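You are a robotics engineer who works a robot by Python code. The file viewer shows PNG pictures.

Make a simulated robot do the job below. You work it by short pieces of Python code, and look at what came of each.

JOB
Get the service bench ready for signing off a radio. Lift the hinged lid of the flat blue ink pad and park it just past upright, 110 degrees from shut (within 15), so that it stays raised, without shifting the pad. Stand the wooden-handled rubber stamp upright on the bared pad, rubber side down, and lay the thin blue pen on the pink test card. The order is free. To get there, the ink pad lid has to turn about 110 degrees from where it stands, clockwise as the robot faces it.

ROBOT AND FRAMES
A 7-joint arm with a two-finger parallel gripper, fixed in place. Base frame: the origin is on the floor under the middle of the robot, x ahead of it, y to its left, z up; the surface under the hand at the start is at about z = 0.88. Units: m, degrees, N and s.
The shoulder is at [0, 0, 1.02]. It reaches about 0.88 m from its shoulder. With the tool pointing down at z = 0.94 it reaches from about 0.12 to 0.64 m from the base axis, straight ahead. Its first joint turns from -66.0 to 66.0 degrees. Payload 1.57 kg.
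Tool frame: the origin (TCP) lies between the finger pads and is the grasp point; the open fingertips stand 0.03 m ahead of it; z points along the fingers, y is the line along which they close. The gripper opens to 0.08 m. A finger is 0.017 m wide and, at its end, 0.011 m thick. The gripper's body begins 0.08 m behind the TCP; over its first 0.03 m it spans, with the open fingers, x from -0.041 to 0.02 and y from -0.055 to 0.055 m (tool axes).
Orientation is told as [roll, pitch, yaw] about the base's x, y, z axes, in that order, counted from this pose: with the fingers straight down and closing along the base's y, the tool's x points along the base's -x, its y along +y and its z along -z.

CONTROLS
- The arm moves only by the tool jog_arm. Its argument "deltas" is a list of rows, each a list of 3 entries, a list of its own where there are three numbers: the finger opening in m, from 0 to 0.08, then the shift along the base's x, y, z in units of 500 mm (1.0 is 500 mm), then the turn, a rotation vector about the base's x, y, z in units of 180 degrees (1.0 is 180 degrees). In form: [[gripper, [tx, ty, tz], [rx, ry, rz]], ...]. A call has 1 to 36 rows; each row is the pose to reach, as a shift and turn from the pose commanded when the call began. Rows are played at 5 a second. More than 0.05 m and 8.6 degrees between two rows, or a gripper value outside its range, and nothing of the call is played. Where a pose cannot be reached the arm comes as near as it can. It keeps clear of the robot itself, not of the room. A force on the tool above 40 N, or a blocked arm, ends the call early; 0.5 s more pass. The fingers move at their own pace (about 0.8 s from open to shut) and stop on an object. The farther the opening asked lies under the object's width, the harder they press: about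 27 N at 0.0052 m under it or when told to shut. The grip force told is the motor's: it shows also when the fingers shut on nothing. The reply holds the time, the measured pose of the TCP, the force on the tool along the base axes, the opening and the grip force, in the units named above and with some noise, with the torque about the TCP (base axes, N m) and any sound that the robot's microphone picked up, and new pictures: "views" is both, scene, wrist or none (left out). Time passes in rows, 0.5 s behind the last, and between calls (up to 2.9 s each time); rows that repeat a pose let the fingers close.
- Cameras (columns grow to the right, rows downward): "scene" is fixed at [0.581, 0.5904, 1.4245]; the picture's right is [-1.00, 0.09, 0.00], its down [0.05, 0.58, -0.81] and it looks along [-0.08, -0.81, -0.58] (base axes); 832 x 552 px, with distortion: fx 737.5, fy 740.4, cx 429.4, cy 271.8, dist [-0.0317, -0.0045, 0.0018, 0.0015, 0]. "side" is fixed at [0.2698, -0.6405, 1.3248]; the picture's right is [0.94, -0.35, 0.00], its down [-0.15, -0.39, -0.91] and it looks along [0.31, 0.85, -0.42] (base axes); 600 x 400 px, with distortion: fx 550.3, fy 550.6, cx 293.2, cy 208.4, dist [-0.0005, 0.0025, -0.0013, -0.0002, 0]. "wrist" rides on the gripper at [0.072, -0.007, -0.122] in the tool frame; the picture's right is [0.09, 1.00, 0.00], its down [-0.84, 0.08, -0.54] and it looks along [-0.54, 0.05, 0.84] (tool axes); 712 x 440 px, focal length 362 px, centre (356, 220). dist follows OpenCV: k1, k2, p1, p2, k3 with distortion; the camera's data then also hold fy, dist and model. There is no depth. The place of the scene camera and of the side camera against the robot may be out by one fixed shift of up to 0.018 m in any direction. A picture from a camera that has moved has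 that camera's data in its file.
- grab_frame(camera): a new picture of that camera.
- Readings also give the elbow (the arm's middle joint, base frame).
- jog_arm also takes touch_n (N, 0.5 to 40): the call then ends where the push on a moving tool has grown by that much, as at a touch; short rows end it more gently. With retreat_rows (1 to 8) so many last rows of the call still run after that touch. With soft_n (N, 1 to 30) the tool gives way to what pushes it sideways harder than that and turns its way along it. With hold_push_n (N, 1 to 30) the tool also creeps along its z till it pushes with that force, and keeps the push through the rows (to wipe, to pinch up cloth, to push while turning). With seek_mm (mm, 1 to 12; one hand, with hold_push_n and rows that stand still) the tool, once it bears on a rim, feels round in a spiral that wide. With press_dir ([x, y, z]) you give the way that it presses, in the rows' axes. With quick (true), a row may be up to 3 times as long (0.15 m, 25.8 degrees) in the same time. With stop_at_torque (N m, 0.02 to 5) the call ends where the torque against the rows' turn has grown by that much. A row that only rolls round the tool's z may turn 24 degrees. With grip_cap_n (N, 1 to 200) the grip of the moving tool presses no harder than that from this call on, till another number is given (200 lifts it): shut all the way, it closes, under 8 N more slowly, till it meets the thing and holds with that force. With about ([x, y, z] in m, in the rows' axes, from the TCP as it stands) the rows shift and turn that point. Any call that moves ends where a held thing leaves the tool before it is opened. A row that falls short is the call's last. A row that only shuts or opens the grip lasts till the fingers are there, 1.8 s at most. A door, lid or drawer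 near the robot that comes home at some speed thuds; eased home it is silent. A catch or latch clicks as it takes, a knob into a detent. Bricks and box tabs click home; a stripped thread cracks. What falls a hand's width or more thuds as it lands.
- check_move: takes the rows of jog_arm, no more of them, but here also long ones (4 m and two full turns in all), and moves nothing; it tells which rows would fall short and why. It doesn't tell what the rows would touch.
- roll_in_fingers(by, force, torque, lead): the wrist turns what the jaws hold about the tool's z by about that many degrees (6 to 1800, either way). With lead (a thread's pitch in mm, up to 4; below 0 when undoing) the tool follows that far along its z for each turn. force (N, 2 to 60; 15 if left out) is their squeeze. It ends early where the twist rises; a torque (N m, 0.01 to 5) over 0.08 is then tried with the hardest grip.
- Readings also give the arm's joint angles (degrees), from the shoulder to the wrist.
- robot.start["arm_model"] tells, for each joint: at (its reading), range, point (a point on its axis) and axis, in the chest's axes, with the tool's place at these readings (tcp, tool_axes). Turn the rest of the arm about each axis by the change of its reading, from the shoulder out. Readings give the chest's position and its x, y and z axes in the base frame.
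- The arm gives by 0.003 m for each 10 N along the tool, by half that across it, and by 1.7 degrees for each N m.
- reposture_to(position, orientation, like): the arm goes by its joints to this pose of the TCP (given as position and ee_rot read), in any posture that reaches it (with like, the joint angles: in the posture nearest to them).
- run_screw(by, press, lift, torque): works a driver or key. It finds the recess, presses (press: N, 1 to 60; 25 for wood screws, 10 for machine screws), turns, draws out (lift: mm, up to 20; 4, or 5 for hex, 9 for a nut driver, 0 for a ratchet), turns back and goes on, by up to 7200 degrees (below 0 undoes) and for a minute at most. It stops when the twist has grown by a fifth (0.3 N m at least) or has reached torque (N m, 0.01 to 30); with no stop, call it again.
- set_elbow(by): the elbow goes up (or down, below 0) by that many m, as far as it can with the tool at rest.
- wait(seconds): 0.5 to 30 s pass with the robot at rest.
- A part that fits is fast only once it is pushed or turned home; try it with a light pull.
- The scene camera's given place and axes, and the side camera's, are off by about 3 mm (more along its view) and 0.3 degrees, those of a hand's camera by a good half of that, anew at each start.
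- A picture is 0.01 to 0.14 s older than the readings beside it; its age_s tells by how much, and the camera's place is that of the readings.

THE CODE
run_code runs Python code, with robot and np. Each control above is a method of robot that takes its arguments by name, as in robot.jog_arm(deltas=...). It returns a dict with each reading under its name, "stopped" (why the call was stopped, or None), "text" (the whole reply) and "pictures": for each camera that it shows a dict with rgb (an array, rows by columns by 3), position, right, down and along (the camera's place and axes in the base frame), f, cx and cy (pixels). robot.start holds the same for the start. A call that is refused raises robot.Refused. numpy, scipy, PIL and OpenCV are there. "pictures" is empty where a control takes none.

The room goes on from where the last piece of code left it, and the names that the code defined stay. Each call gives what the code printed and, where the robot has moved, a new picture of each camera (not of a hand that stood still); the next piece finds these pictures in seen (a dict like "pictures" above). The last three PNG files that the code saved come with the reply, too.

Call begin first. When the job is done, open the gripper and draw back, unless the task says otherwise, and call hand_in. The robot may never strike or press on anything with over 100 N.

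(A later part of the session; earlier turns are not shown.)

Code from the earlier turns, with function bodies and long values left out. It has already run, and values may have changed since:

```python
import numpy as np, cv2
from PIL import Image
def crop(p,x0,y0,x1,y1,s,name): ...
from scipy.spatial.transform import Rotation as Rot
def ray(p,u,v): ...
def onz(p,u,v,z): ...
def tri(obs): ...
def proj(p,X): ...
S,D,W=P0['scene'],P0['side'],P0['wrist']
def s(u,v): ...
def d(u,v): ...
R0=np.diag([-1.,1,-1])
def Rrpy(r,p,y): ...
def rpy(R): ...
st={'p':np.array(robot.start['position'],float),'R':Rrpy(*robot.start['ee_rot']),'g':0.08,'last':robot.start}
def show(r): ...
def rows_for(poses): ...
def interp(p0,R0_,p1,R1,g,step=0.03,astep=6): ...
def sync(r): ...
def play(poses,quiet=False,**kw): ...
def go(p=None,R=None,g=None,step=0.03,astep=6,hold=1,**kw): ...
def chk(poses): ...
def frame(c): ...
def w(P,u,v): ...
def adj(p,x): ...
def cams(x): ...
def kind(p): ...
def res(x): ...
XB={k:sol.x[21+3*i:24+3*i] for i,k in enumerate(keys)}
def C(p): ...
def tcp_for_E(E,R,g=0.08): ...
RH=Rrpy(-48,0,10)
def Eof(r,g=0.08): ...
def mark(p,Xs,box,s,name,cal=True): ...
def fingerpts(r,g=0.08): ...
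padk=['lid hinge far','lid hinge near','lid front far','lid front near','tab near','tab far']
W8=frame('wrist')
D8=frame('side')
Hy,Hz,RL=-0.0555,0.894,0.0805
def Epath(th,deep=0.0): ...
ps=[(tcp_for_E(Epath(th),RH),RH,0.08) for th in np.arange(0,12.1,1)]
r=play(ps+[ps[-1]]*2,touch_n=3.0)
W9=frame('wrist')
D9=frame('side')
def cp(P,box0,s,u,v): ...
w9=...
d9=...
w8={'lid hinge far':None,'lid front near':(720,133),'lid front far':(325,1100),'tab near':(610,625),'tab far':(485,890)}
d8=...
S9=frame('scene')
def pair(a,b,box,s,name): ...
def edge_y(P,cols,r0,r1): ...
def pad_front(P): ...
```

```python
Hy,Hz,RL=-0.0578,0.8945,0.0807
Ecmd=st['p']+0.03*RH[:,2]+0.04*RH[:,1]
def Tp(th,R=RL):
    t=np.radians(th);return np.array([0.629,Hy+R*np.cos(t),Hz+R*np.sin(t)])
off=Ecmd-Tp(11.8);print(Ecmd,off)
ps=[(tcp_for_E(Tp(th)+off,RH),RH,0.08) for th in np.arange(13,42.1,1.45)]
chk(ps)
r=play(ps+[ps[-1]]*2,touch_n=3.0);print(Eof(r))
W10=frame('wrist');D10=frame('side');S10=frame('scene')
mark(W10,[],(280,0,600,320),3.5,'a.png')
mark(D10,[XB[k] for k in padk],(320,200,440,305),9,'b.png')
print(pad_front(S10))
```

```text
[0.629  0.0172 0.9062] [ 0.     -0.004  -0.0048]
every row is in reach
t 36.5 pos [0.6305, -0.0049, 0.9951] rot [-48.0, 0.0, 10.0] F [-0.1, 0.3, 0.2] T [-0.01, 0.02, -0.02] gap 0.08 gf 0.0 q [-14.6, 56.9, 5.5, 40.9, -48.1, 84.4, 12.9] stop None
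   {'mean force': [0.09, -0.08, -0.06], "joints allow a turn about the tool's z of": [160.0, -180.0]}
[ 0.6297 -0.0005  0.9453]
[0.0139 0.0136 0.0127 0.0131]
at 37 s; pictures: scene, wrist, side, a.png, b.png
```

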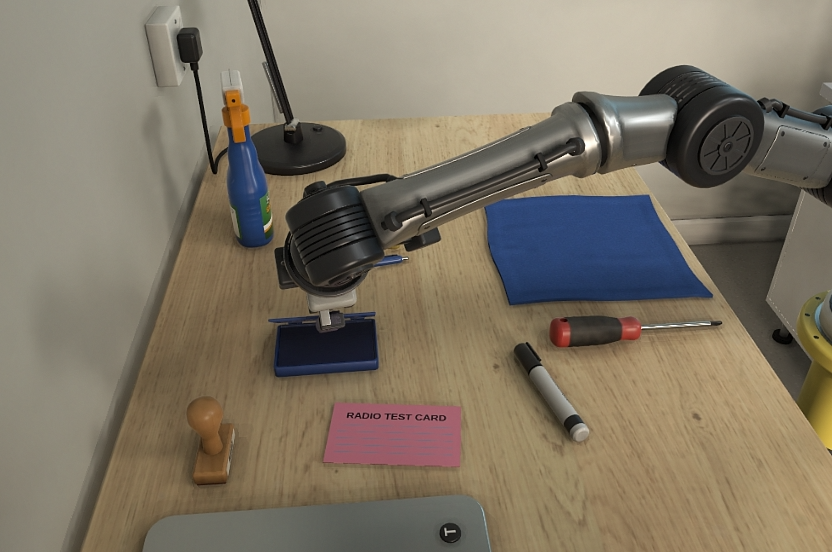

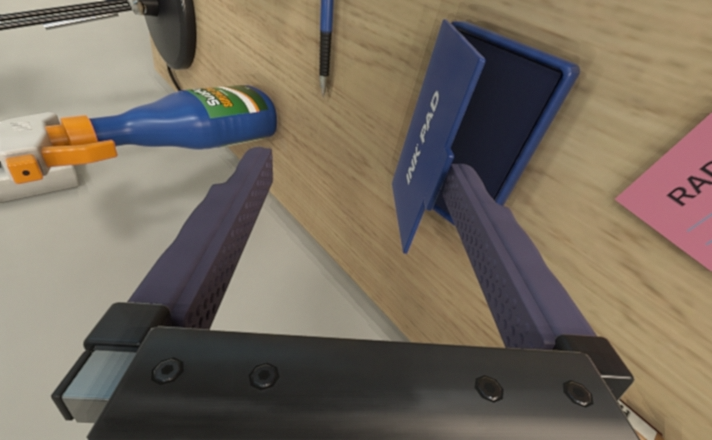

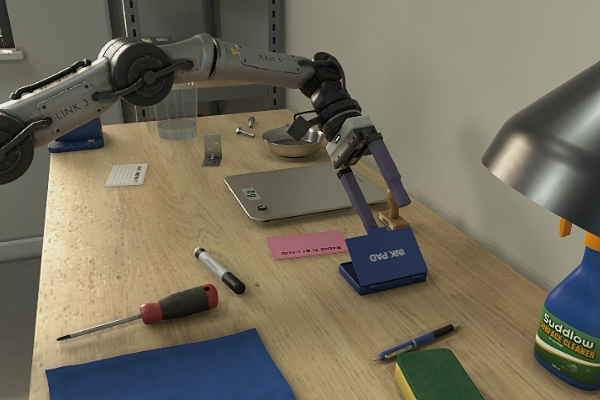

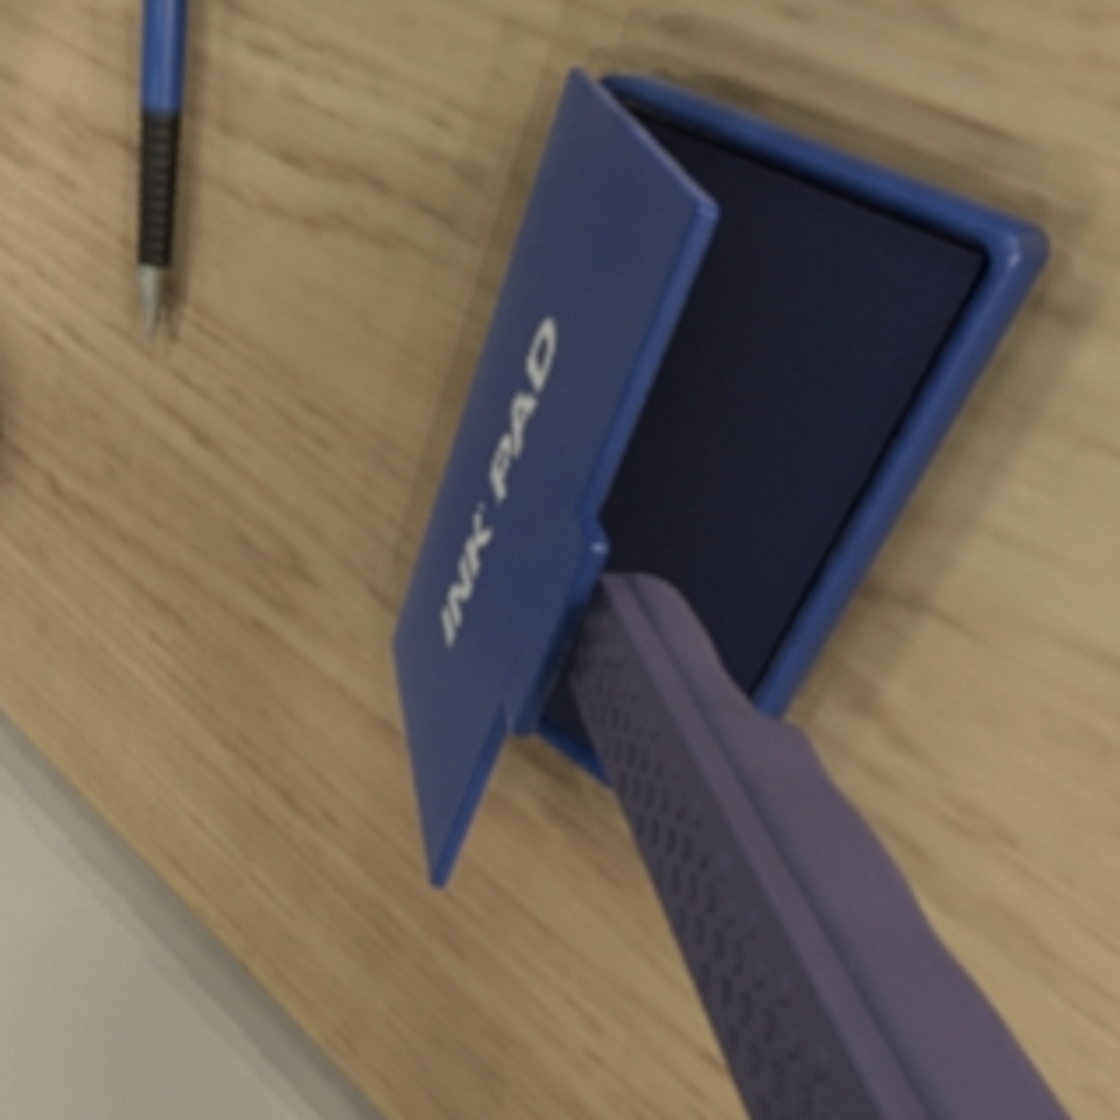

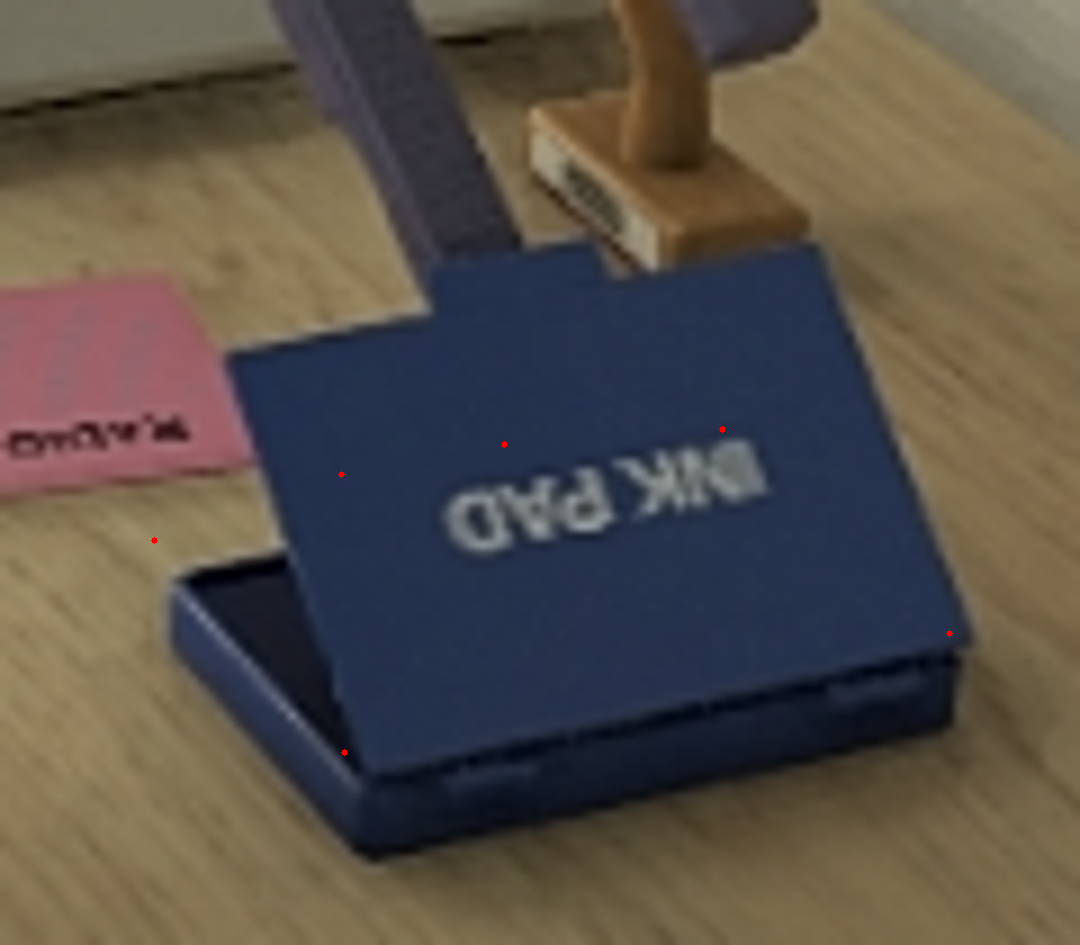

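```python
w10={'lid hinge near':(577,68),'lid hinge far':(392,645),'lid front near':(704,205),'lid front far':(434,886),'tab near':(594,545),'tab far':(517,732)}
d10={'lid hinge near':(368,778),'lid hinge far':(975,643),'lid front near':(226,354),'lid front far':(816,243),'tab near':(425,267),'tab far':(592,240)}
for k in w10:
    X,e=tri([cp(W10,(280,0),3.5,*w10[k]),cp(D10,(320,200),9,*d10[k])]);print(k,X,e,XB[k])
pair(S,S10,(260,300,395,390),7,'a.png')
pair(D,D10,(325,225,435,300),8,'b.png')
```

```text
lid hinge near [ 0.5772 -0.0623  0.8982] [0.0008 0.0008] [ 0.577  -0.0527  0.897 ]
lid hinge far [ 0.6861 -0.0604  0.8989] [0.0009 0.0009] [ 0.6852 -0.0534  0.8964]
lid front near [ 0.5761 -0.0082  0.9447] [0.0005 0.0005] [0.5767 0.0178 0.8965]
lid front far [ 0.6845 -0.006   0.9449] [0.0005 0.0005] [0.6846 0.0175 0.8973]
tab near [ 0.6146 -0.0011  0.9502] [0.0006 0.0006] [0.6151 0.0258 0.8973]
tab far [ 0.6452 -0.0008  0.9498] [0.0006 0.0006] [0.6464 0.0258 0.8972]
at 37 s; pictures: a.png, b.png
```

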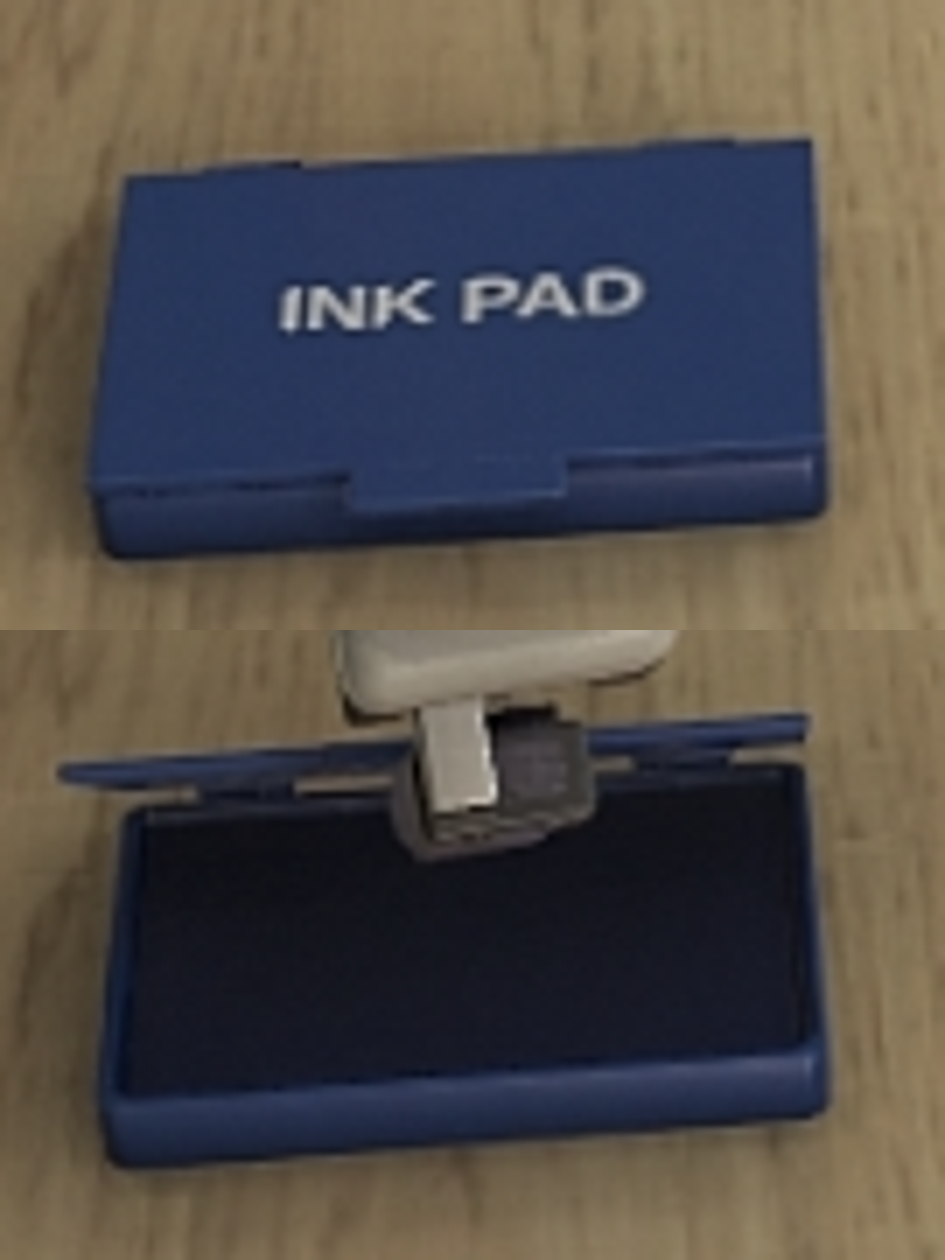

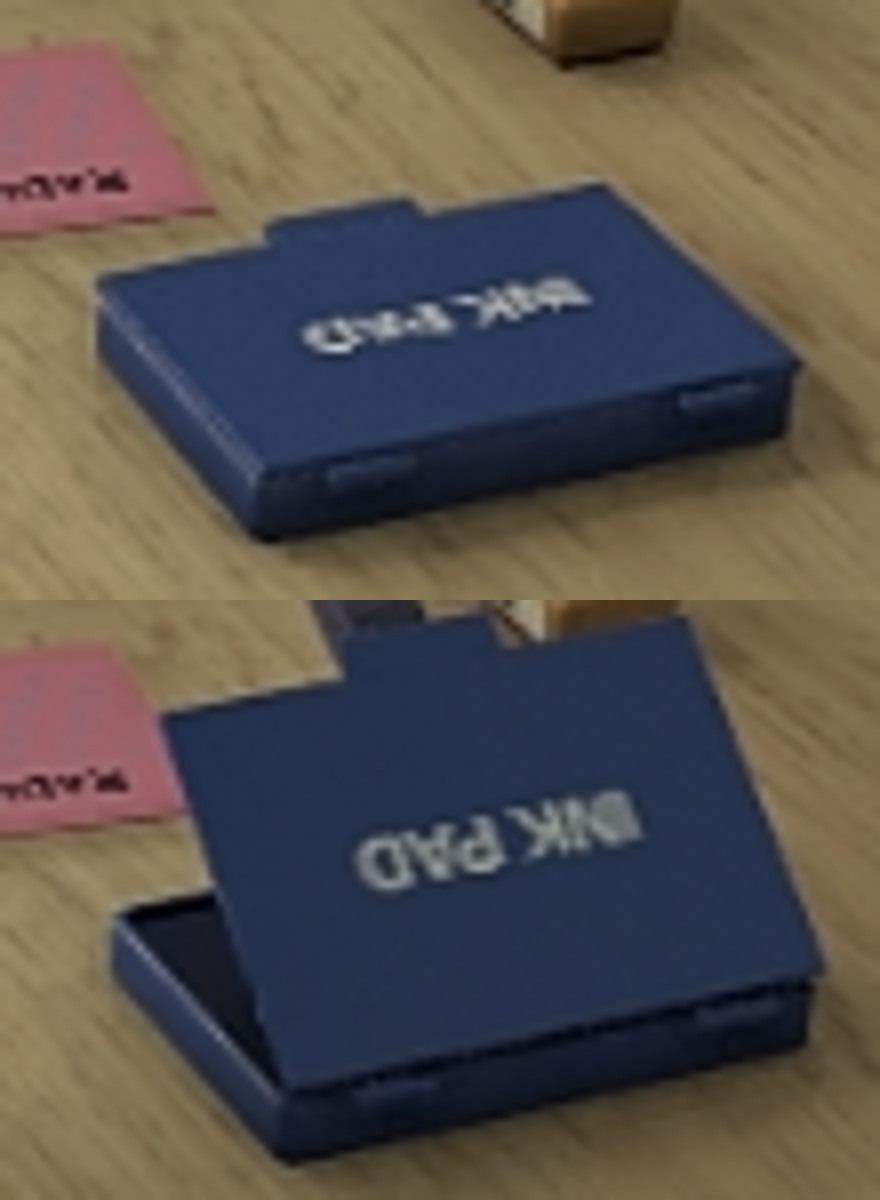

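```python
n=np.array([0,np.sin(np.radians(40)),-np.cos(np.radians(40))])
r=go(st['p']+0.005*n,RH,step=0.0015,hold=2);print(Eof(r))
W11=frame('wrist');D11=frame('side');S11=frame('scene')
mark(W11,[],(280,0,600,320),3.5,'a.png')
pair(D10,D11,(325,215,435,300),7,'b.png')
print(pad_front(S11))
```

```text
t 37.8 pos [0.6302, -0.0016, 0.9903] rot [-48.0, 0.0, 10.0] F [0.0, -0.1, -0.4] T [0.01, -0.02, -0.05] gap 0.08 gf 0.1 q [-14.9, 57.3, 5.5, 40.6, -48.1, 84.5, 13.2] stop None
   {'mean force': [0.21, -0.27, 0.13], "joints allow a turn about the tool's z of": [160.0, -180.0]}
[0.6294 0.0028 0.9405]
[0.0139 0.0136 0.0128 0.013 ]
at 38 s; pictures: scene, wrist, side, a.png, b.png
```

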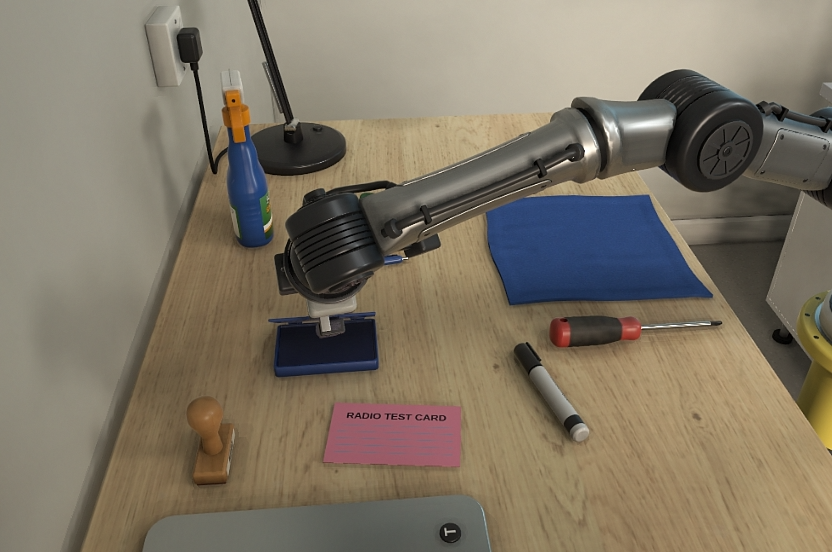

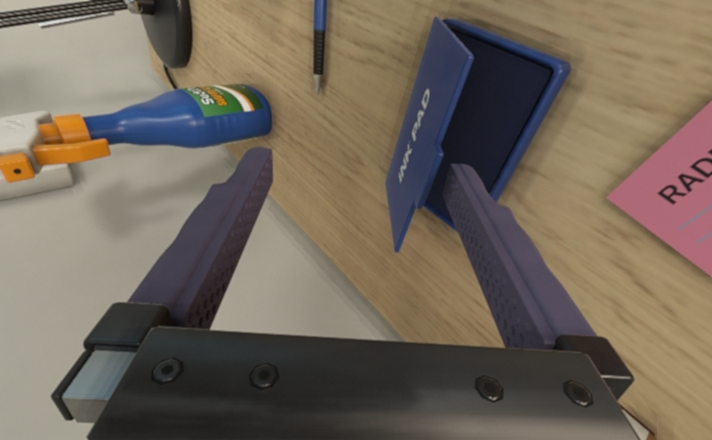

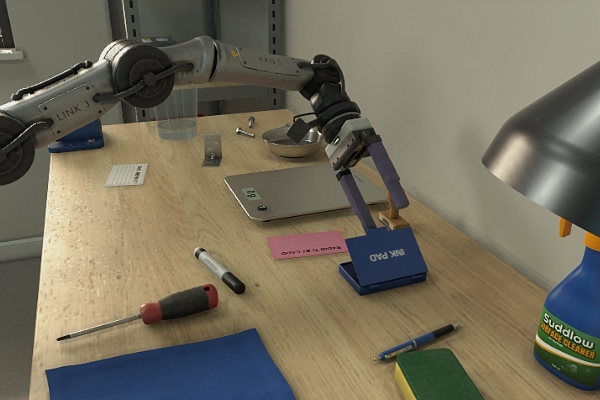

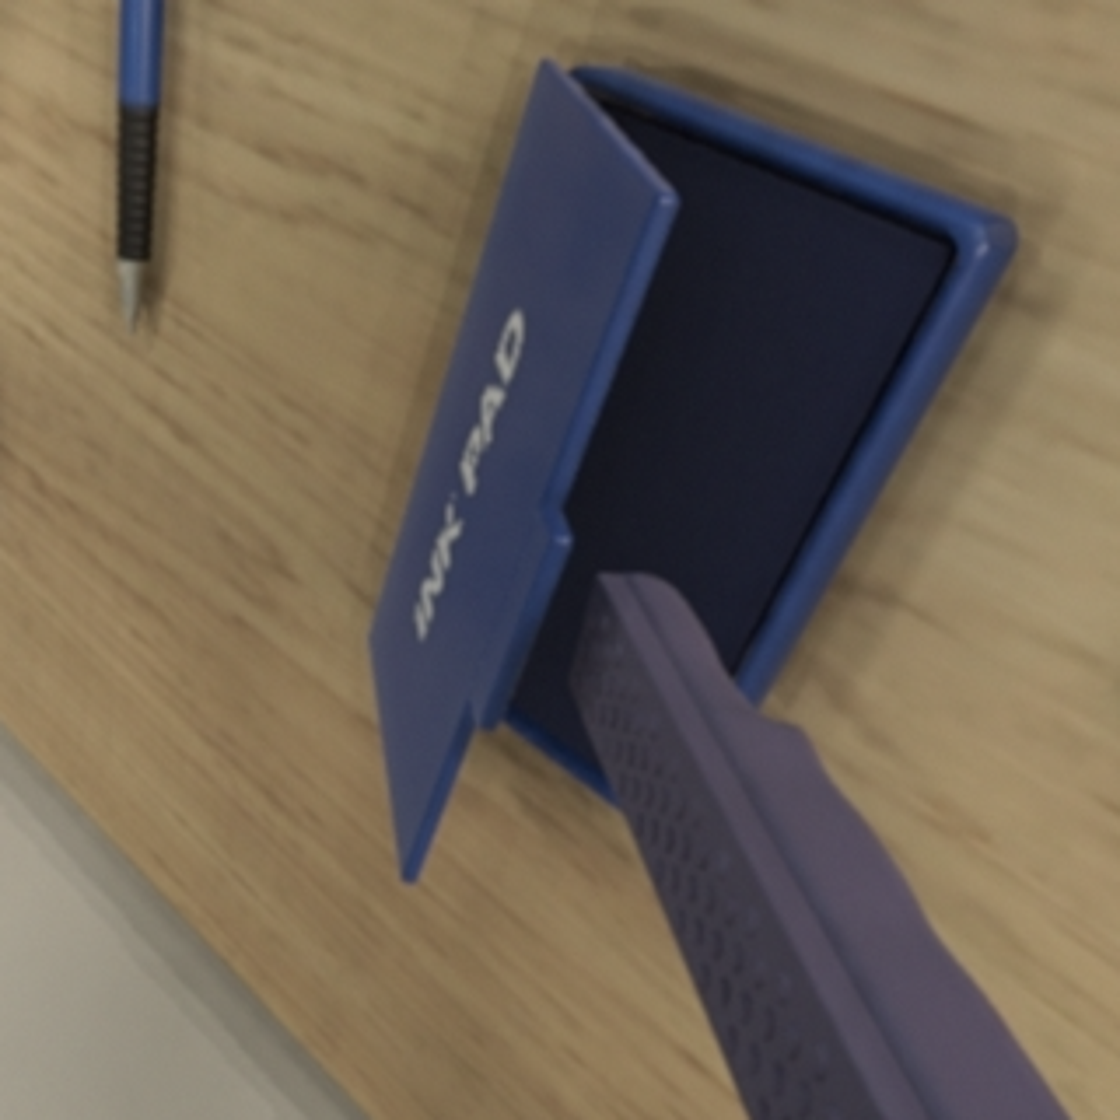

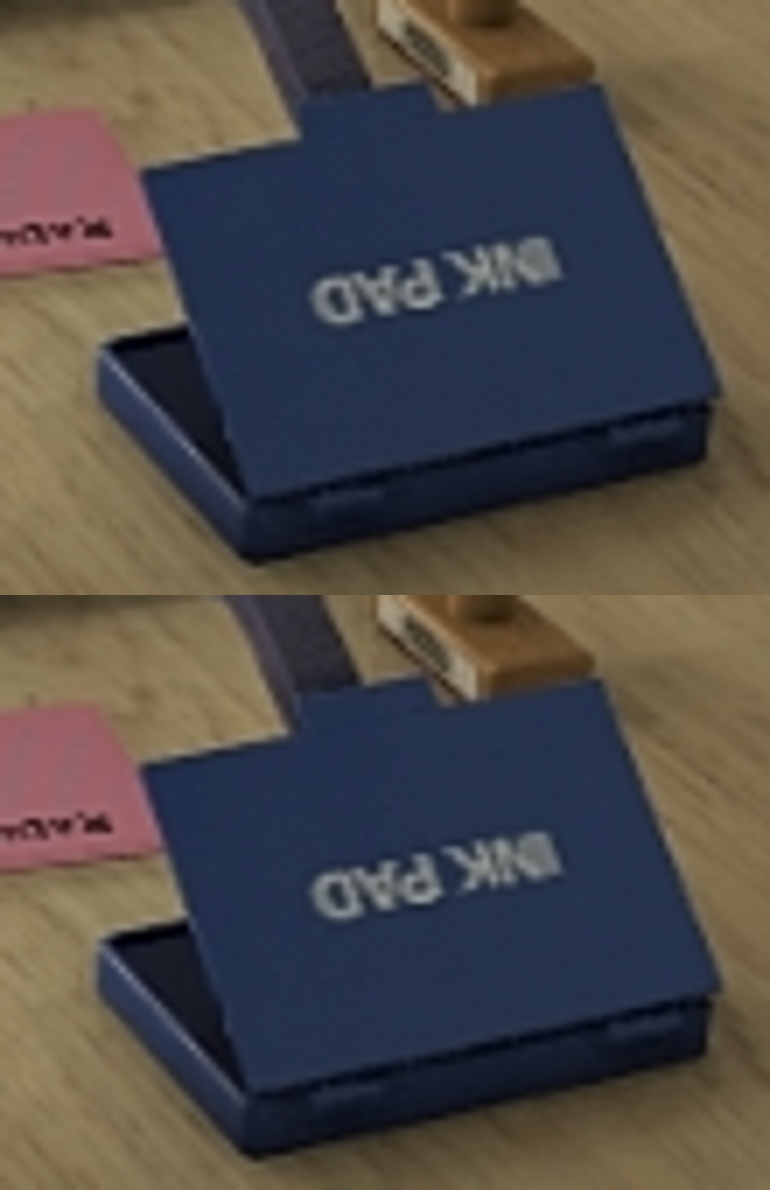

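```python
th0=40.6;pyaw=0.6
Rz=lambda a:Rot.from_euler('z',a,degrees=True).as_matrix()
Rx=lambda a:Rot.from_euler('x',a,degrees=True).as_matrix()
Ry=lambda a:Rot.from_euler('y',a,degrees=True).as_matrix()
H=np.array([0.631,-0.0617,0.894])
def lidpose(th,rad,H=H,yaw=pyaw,lean=15,offn=0.0017):
    # fingertip centre at radius rad on the lid's mid-plane
    u=Rz(yaw)@Rx(th)@np.array([0,1.,0]);nn=Rz(yaw)@Rx(th)@np.array([0,0,1.])
    R=Rz(yaw)@Rx(th-90)@Ry(-lean)@R0
    tip=H+rad*u+offn*nn
    return tip-0.03*R[:,2],R
u0=Rx(th0)@np.array([0,1.,0])
go(st['p']+0.022*u0+np.array([-0.01,0,0]),RH,step=0.008)
p,R=lidpose(th0,0.100)
r=go(p,R,0.03,step=0.01,astep=3,hold=4)
chk([(*lidpose(th0,0.060),0.03)]+[(*lidpose(t,0.060),0.03) for t in np.arange(45,116,5)])
W12=frame('wrist');D12=frame('side')
mark(W12,[],(230,0,550,320),3.5,'a.png')
print(p,rpy(R))
```

```text
t 39.1 pos [0.621, 0.014, 1.0049] rot [-48.0, 0.0, 10.0] F [-0.3, 0.5, 0.1] T [0.01, 0.02, -0.01] gap 0.08 gf 0.0 q [-16.5, 55.3, 5.6, 41.9, -47.7, 86.0, 13.8] stop None
   {"joints allow a turn about the tool's z of": [160.0, -180.0]}
t 40.8 pos [0.6229, 0.035, 0.9794] rot [-50.2, -9.7, 12.1] F [-0.1, -0.1, 0.1] T [-0.02, -0.01, 0.01] gap 0.0304 gf 0.0 q [-19.2, 49.6, 12.3, 50.1, -53.0, 75.7, 29.4] stop None
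   {'mean force': [0.35, 0.1, -0.25], "joints allow a turn about the tool's z of": [150.0, -200.0]}
every row is in reach
[0.6222 0.035  0.9792] [-50.3787  -9.6967  12.0997]
at 41 s; pictures: scene, wrist, side, a.png
```

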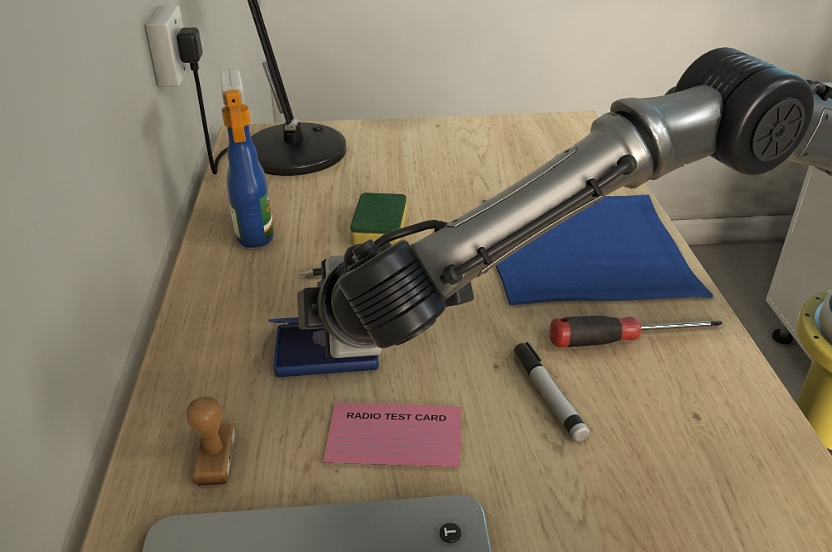

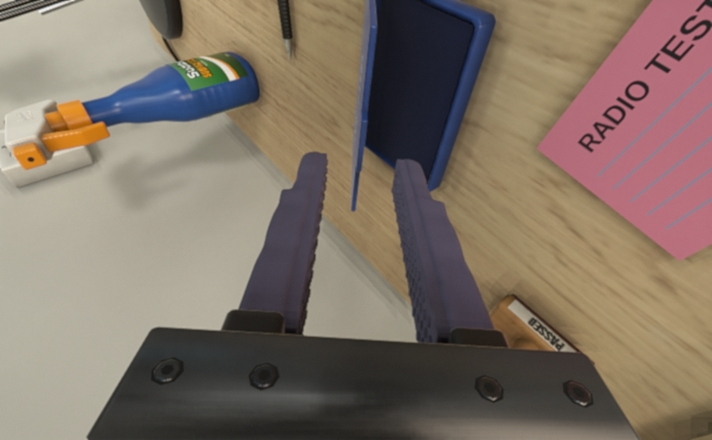

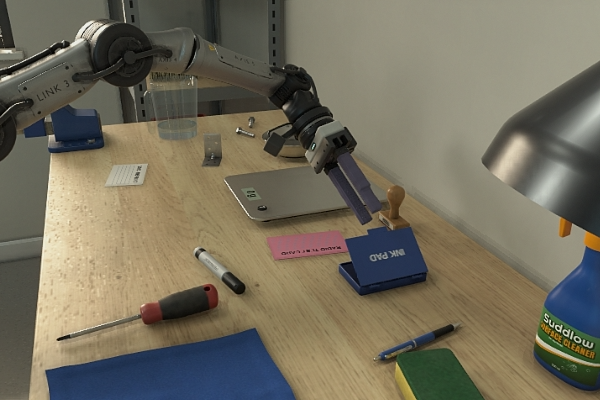

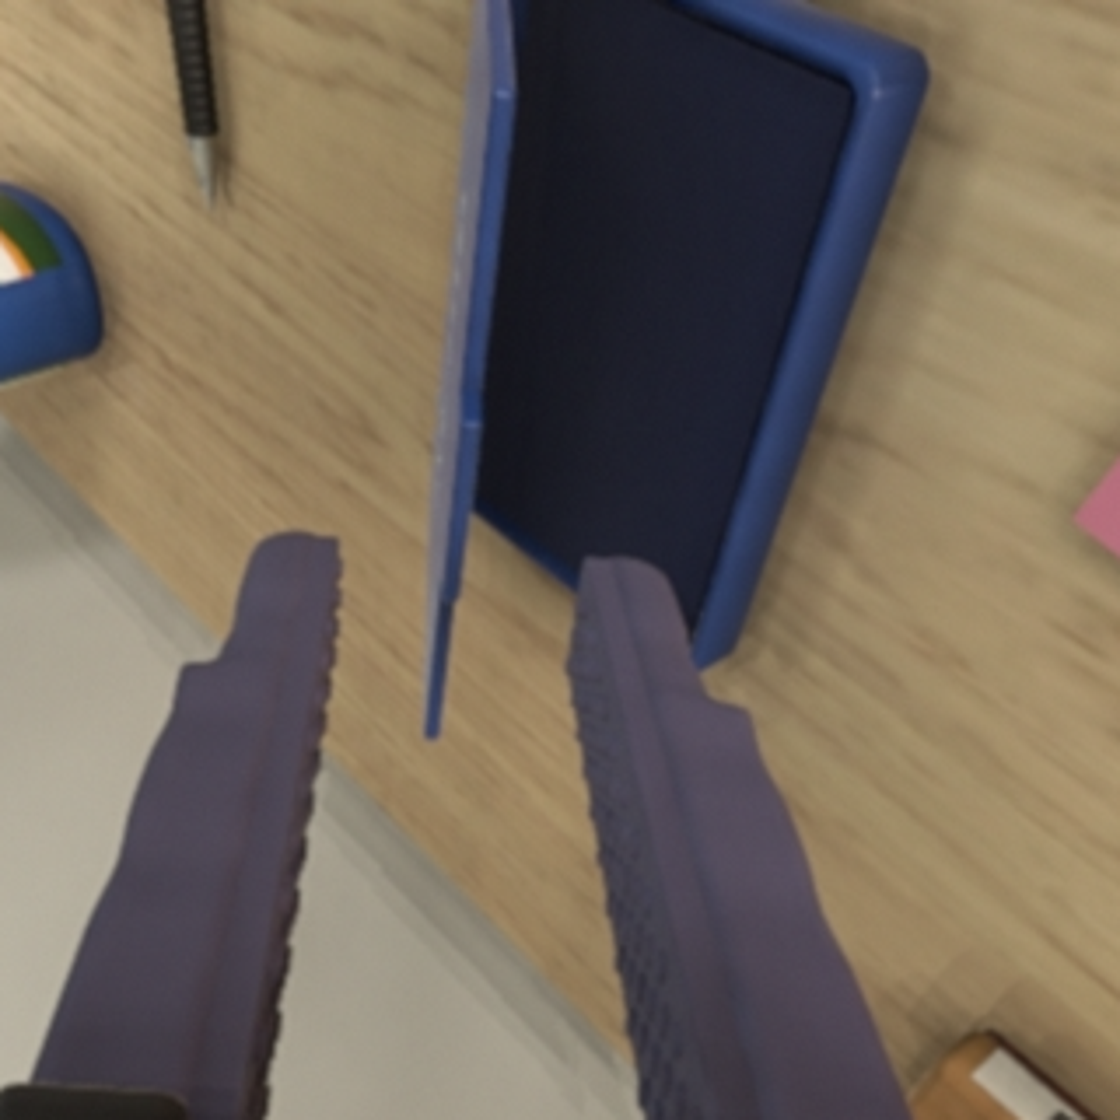

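```python
p,R=lidpose(th0,0.060)
r=go(p,R,0.03,step=0.005,hold=3,touch_n=3)
print(p)
r=go(p,R,0.014,hold=4)
W13=frame('wrist');S13=frame('scene')
Rm=Rrpy(*r['ee_rot']);pm=np.array(r['position'])
mark(W13,[pm+Rm@np.array([x,0,z]) for x in (-0.04,-0.0085,0.0085,0.04) for z in (0.01,0.03)],(270,20,470,280),4.5,'a.png')
print(pad_front(S13))
```

```text
t 43.4 pos [0.6232, 0.0055, 0.9544] rot [-50.2, -9.7, 12.1] F [0.3, 0.3, 0.8] T [0.0, 0.02, 0.0] gap 0.0304 gf 0.2 q [-16.4, 48.3, 15.2, 53.3, -54.9, 70.7, 31.9] stop None
   {'mean force': [0.28, -0.45, -0.24], "joints allow a turn about the tool's z of": [140.0, -200.0]}
[0.6225 0.0047 0.9532]
t 44.8 pos [0.6232, 0.0057, 0.9542] rot [-50.5, -9.4, 12.2] F [-0.2, -0.3, -0.3] T [0.0, -0.02, -0.01] gap 0.0144 gf 0.0 q [-16.5, 48.6, 15.2, 53.2, -55.3, 71.0, 32.0] stop None
   {'mean force': [0.03, -0.19, 0.04], "joints allow a turn about the tool's z of": [140.0, -200.0]}
[0.0139 0.0136 0.0128 0.013 ]
at 45 s; pictures: scene, wrist, side, a.png
```

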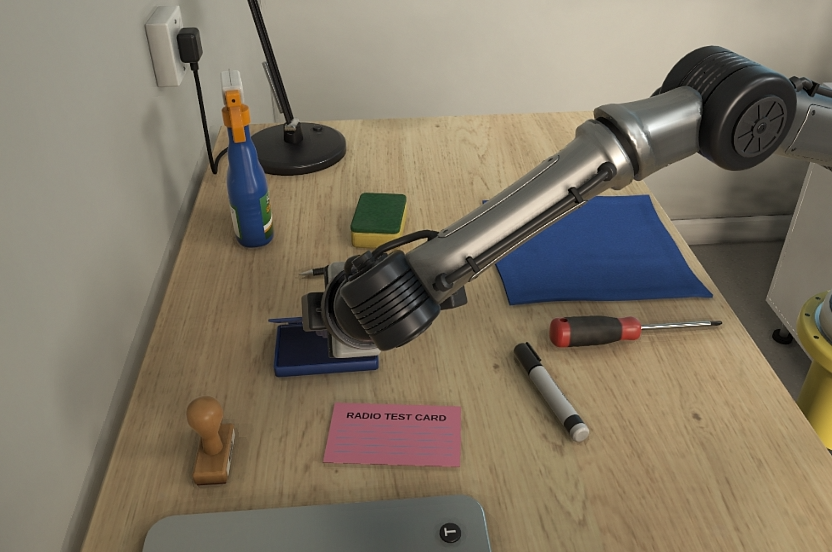

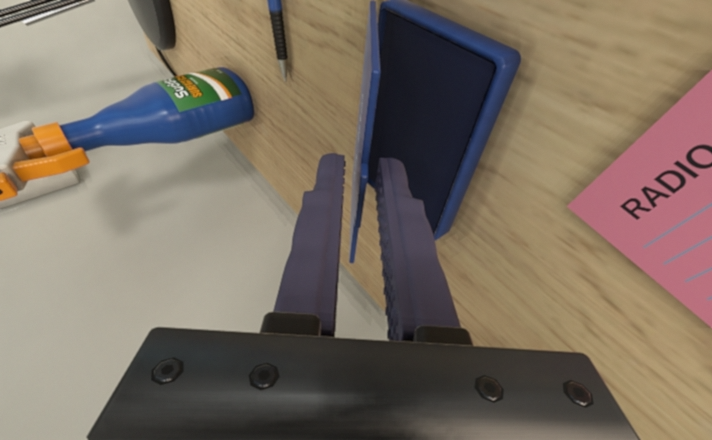

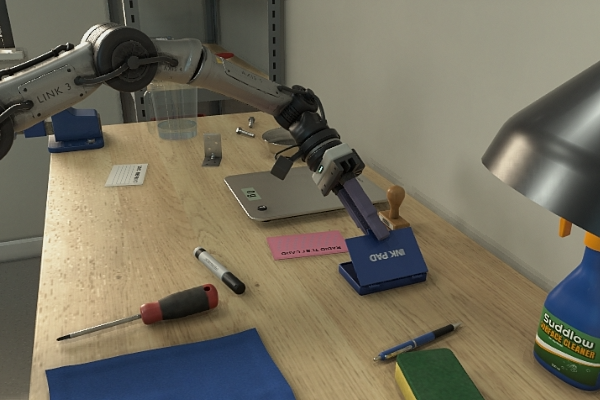

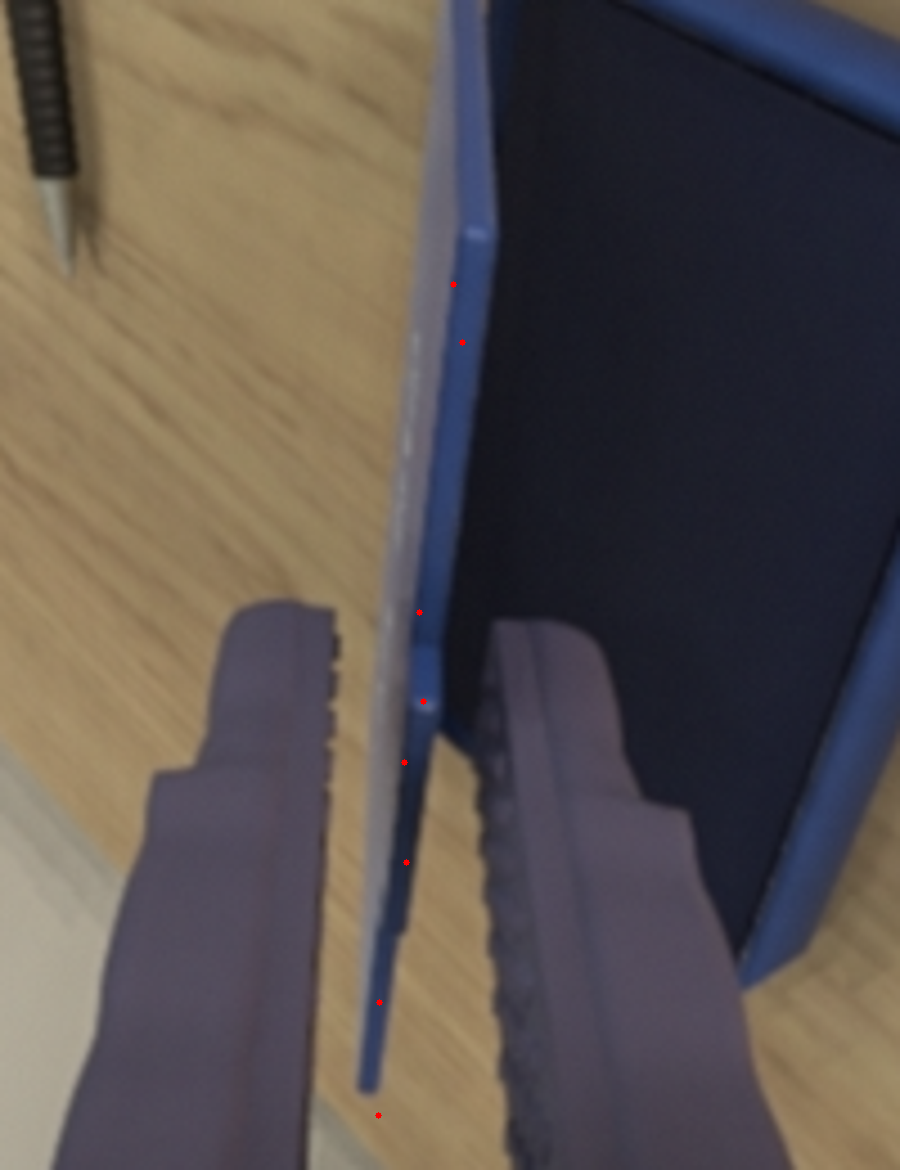

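```python
r=go(p,R,0.0,hold=7,grip_cap_n=7)
print(pad_front(frame('scene')))
def Hk(f): return H+np.array([0,0.0052*f,0.0003*min(1,3*f)])
ths=np.linspace(th0,65,13)[1:]
ps=[(*lidpose(t,0.060,Hk((t-th0)/(65-th0)*0.6),pyaw-0.8*0.6*(t-th0)/(65-th0)),0.0) for t in ths]
r=play(ps+[ps[-1]]*3,touch_n=8)
W14=frame('wrist');S14=frame('scene');D14=frame('side')
print(pad_front(S14))
pair(D,D14,(325,205,445,300),6,'b.png')
```

```text
t 47.2 pos [0.6232, 0.0057, 0.9543] rot [-50.6, -9.4, 12.1] F [-0.4, 0.8, 0.3] T [-0.03, 0.01, 0.02] gap 0.0023 gf 13.4 q [-16.5, 48.6, 15.2, 53.1, -55.4, 71.1, 32.0] stop None
   {'mean force': [-0.01, -0.24, 0.25], "joints allow a turn about the tool's z of": [140.0, -200.0]}
[0.014  0.0137 0.0128 0.0131]
t 50.4 pos [0.6241, -0.0213, 0.978] rot [-25.8, -13.6, 6.7] F [-0.6, -0.8, 1.1] T [-0.03, 0.05, -0.03] gap 0.0023 gf 13.9 q [-6.9, 41.1, 12.8, 56.4, -30.2, 60.0, 16.4] stop None
   {'mean force': [-0.7, -0.09, 1.11], "joints allow a turn about the tool's z of": [160.0, -190.0]}
[0.0166 0.0162 0.0161 0.016 ]
at 50 s; pictures: scene, wrist, side, b.png
```

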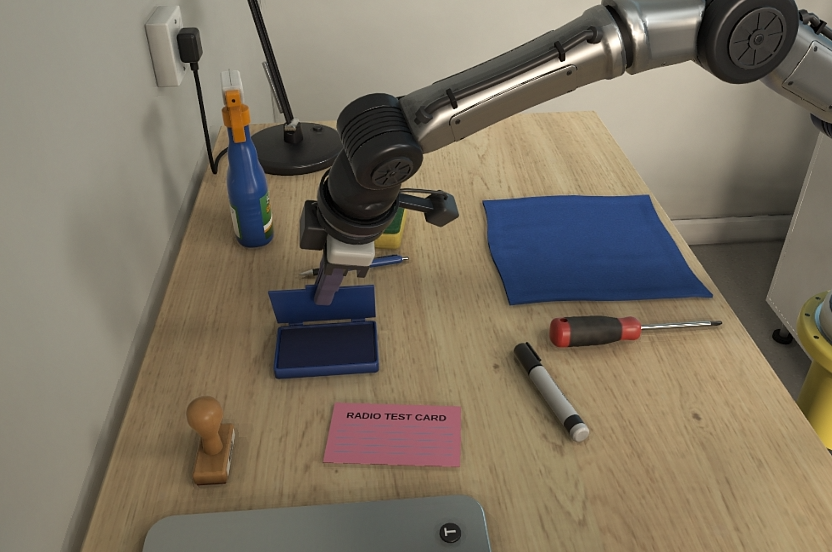

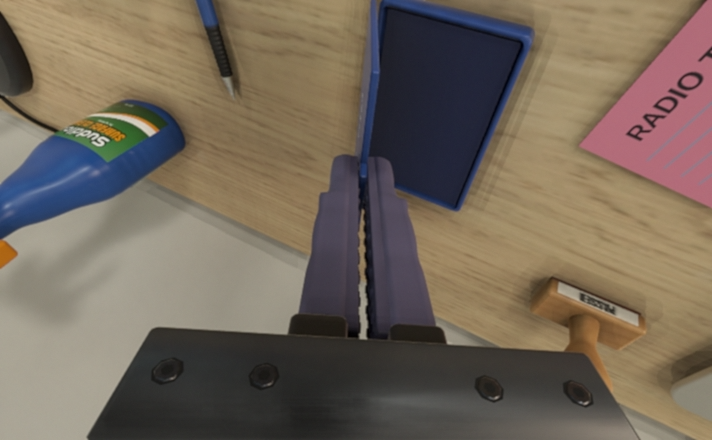

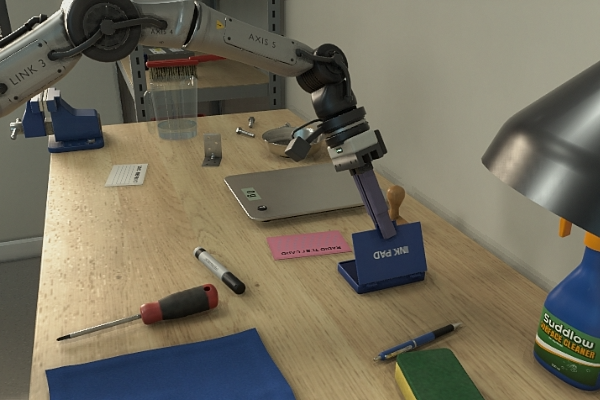

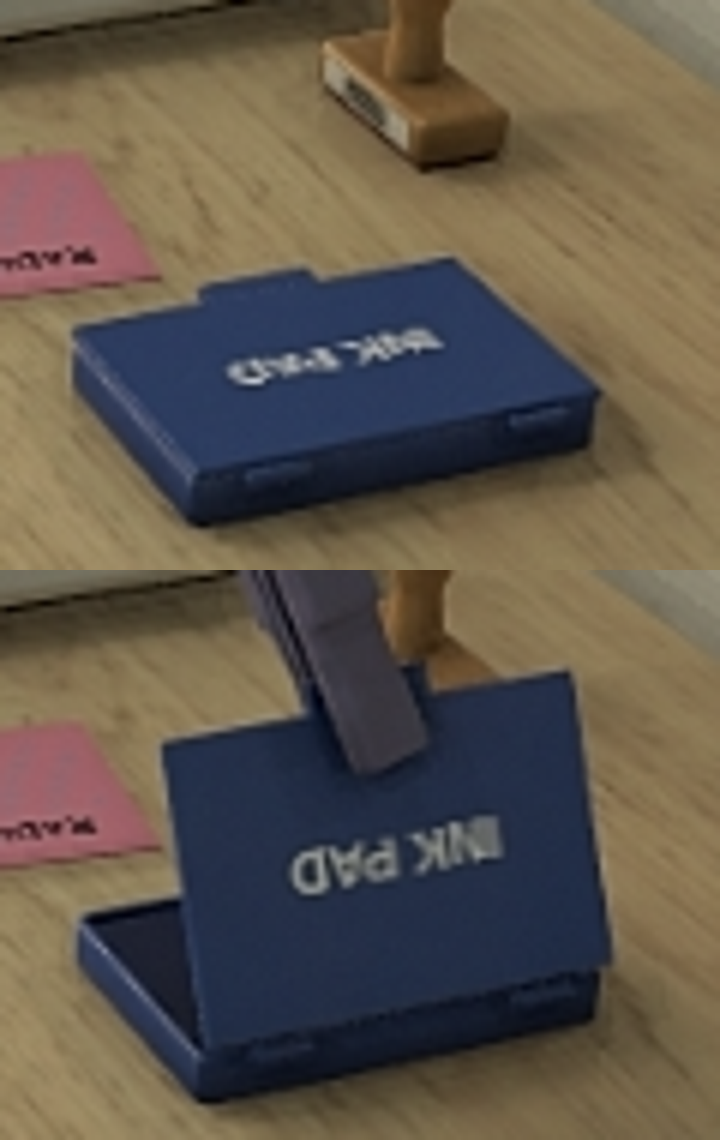

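```python
def Hk2(f): return H+np.array([0,0.0052*f,0.0003+0.0004*(f-0.6)/0.4])
ths=np.linspace(65,90,13)[1:]
ps=[]
for t in ths:
    f=0.6+0.4*(t-65)/25
    ps.append((*lidpose(t,0.060,Hk2(f),pyaw-0.8*f),0.0))
r=play(ps+[ps[-1]]*3,touch_n=8)
W15=frame('wrist');S15=frame('scene');D15=frame('side')
print(pad_front(S15))
pair(D,D15,(325,205,445,300),6,'b.png')
```

```text
t 53.6 pos [0.6235, -0.0577, 0.985] rot [0.0, -15.1, -0.1] F [0.8, 0.8, 3.1] T [0.03, 0.03, -0.01] gap 0.0023 gf 13.7 q [5.9, 40.7, 10.4, 55.3, 1.8, 58.6, -6.5] stop None
   {'mean force': [0.78, 0.32, 2.9], "joints allow a turn about the tool's z of": [180.0, -160.0]}
[0.0178 0.0175 0.0178 0.0178]
at 54 s; pictures: scene, wrist, side, b.png
```

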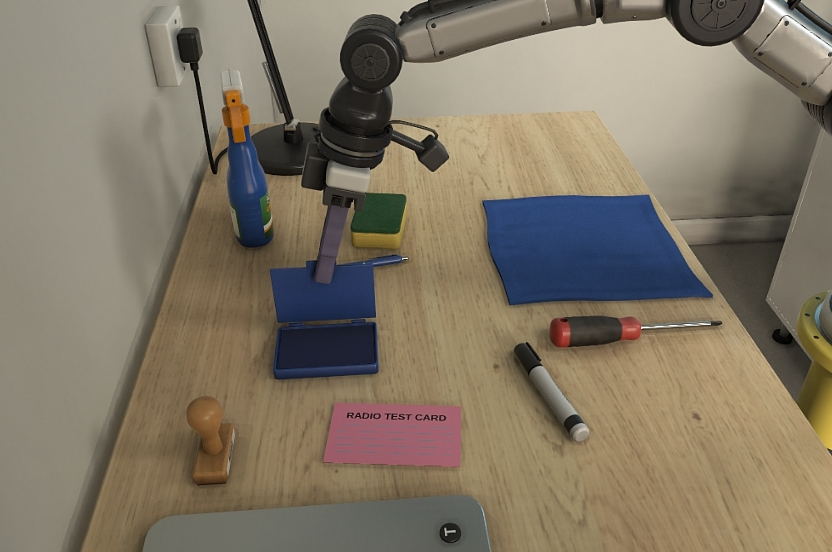

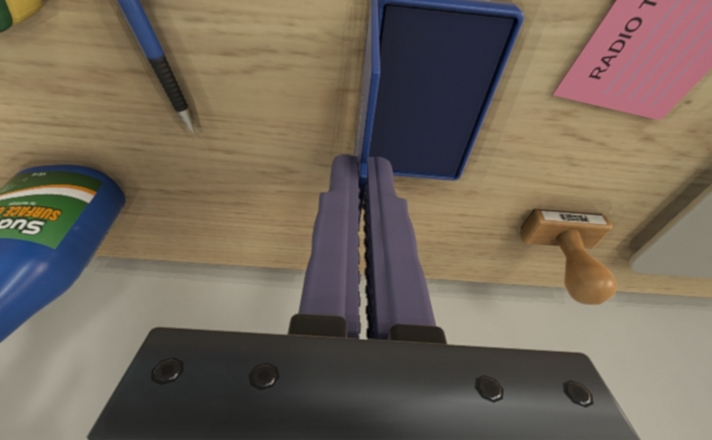

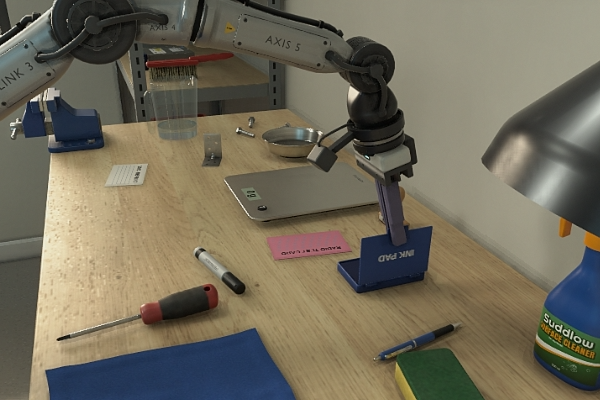

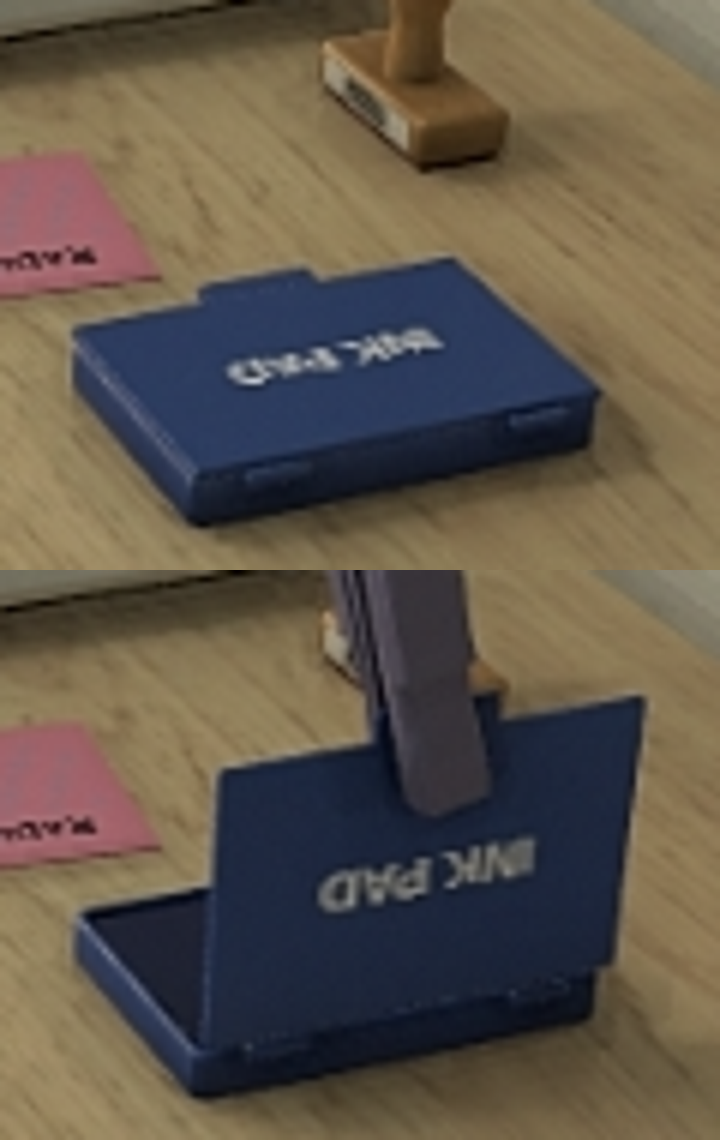

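```python
ths=np.linspace(90,110,11)[1:]
ps=[]
for t in ths:
    f=(t-90)/20
    ps.append((*lidpose(t,0.060,H+np.array([0,0.0052+0.0006*f,0.0007+0.0009*min(1,2*f)]),pyaw-0.8),0.0))
r=play(ps+[ps[-1]]*4,touch_n=6)
W16=frame('wrist');S16=frame('scene');D16=frame('side')
print(pad_front(S16))
pair(D,D16,(325,205,455,300),6,'b.png')
```

```text
t 56.6 pos [0.6245, -0.0868, 0.9814] rot [20.4, -14.2, -5.3] F [0.3, -0.8, 1.4] T [0.04, 0.11, 0.02] gap 0.0023 gf 13.1 q [15.8, 45.8, 9.2, 50.5, 24.9, 66.4, -21.6] stop None
   {'mean force': [0.52, -0.08, 1.65], "joints allow a turn about the tool's z of": [190.0, -150.0]}
[0.0191 0.0188 0.0188 0.019 ]
at 57 s; pictures: scene, wrist, side, b.png
```

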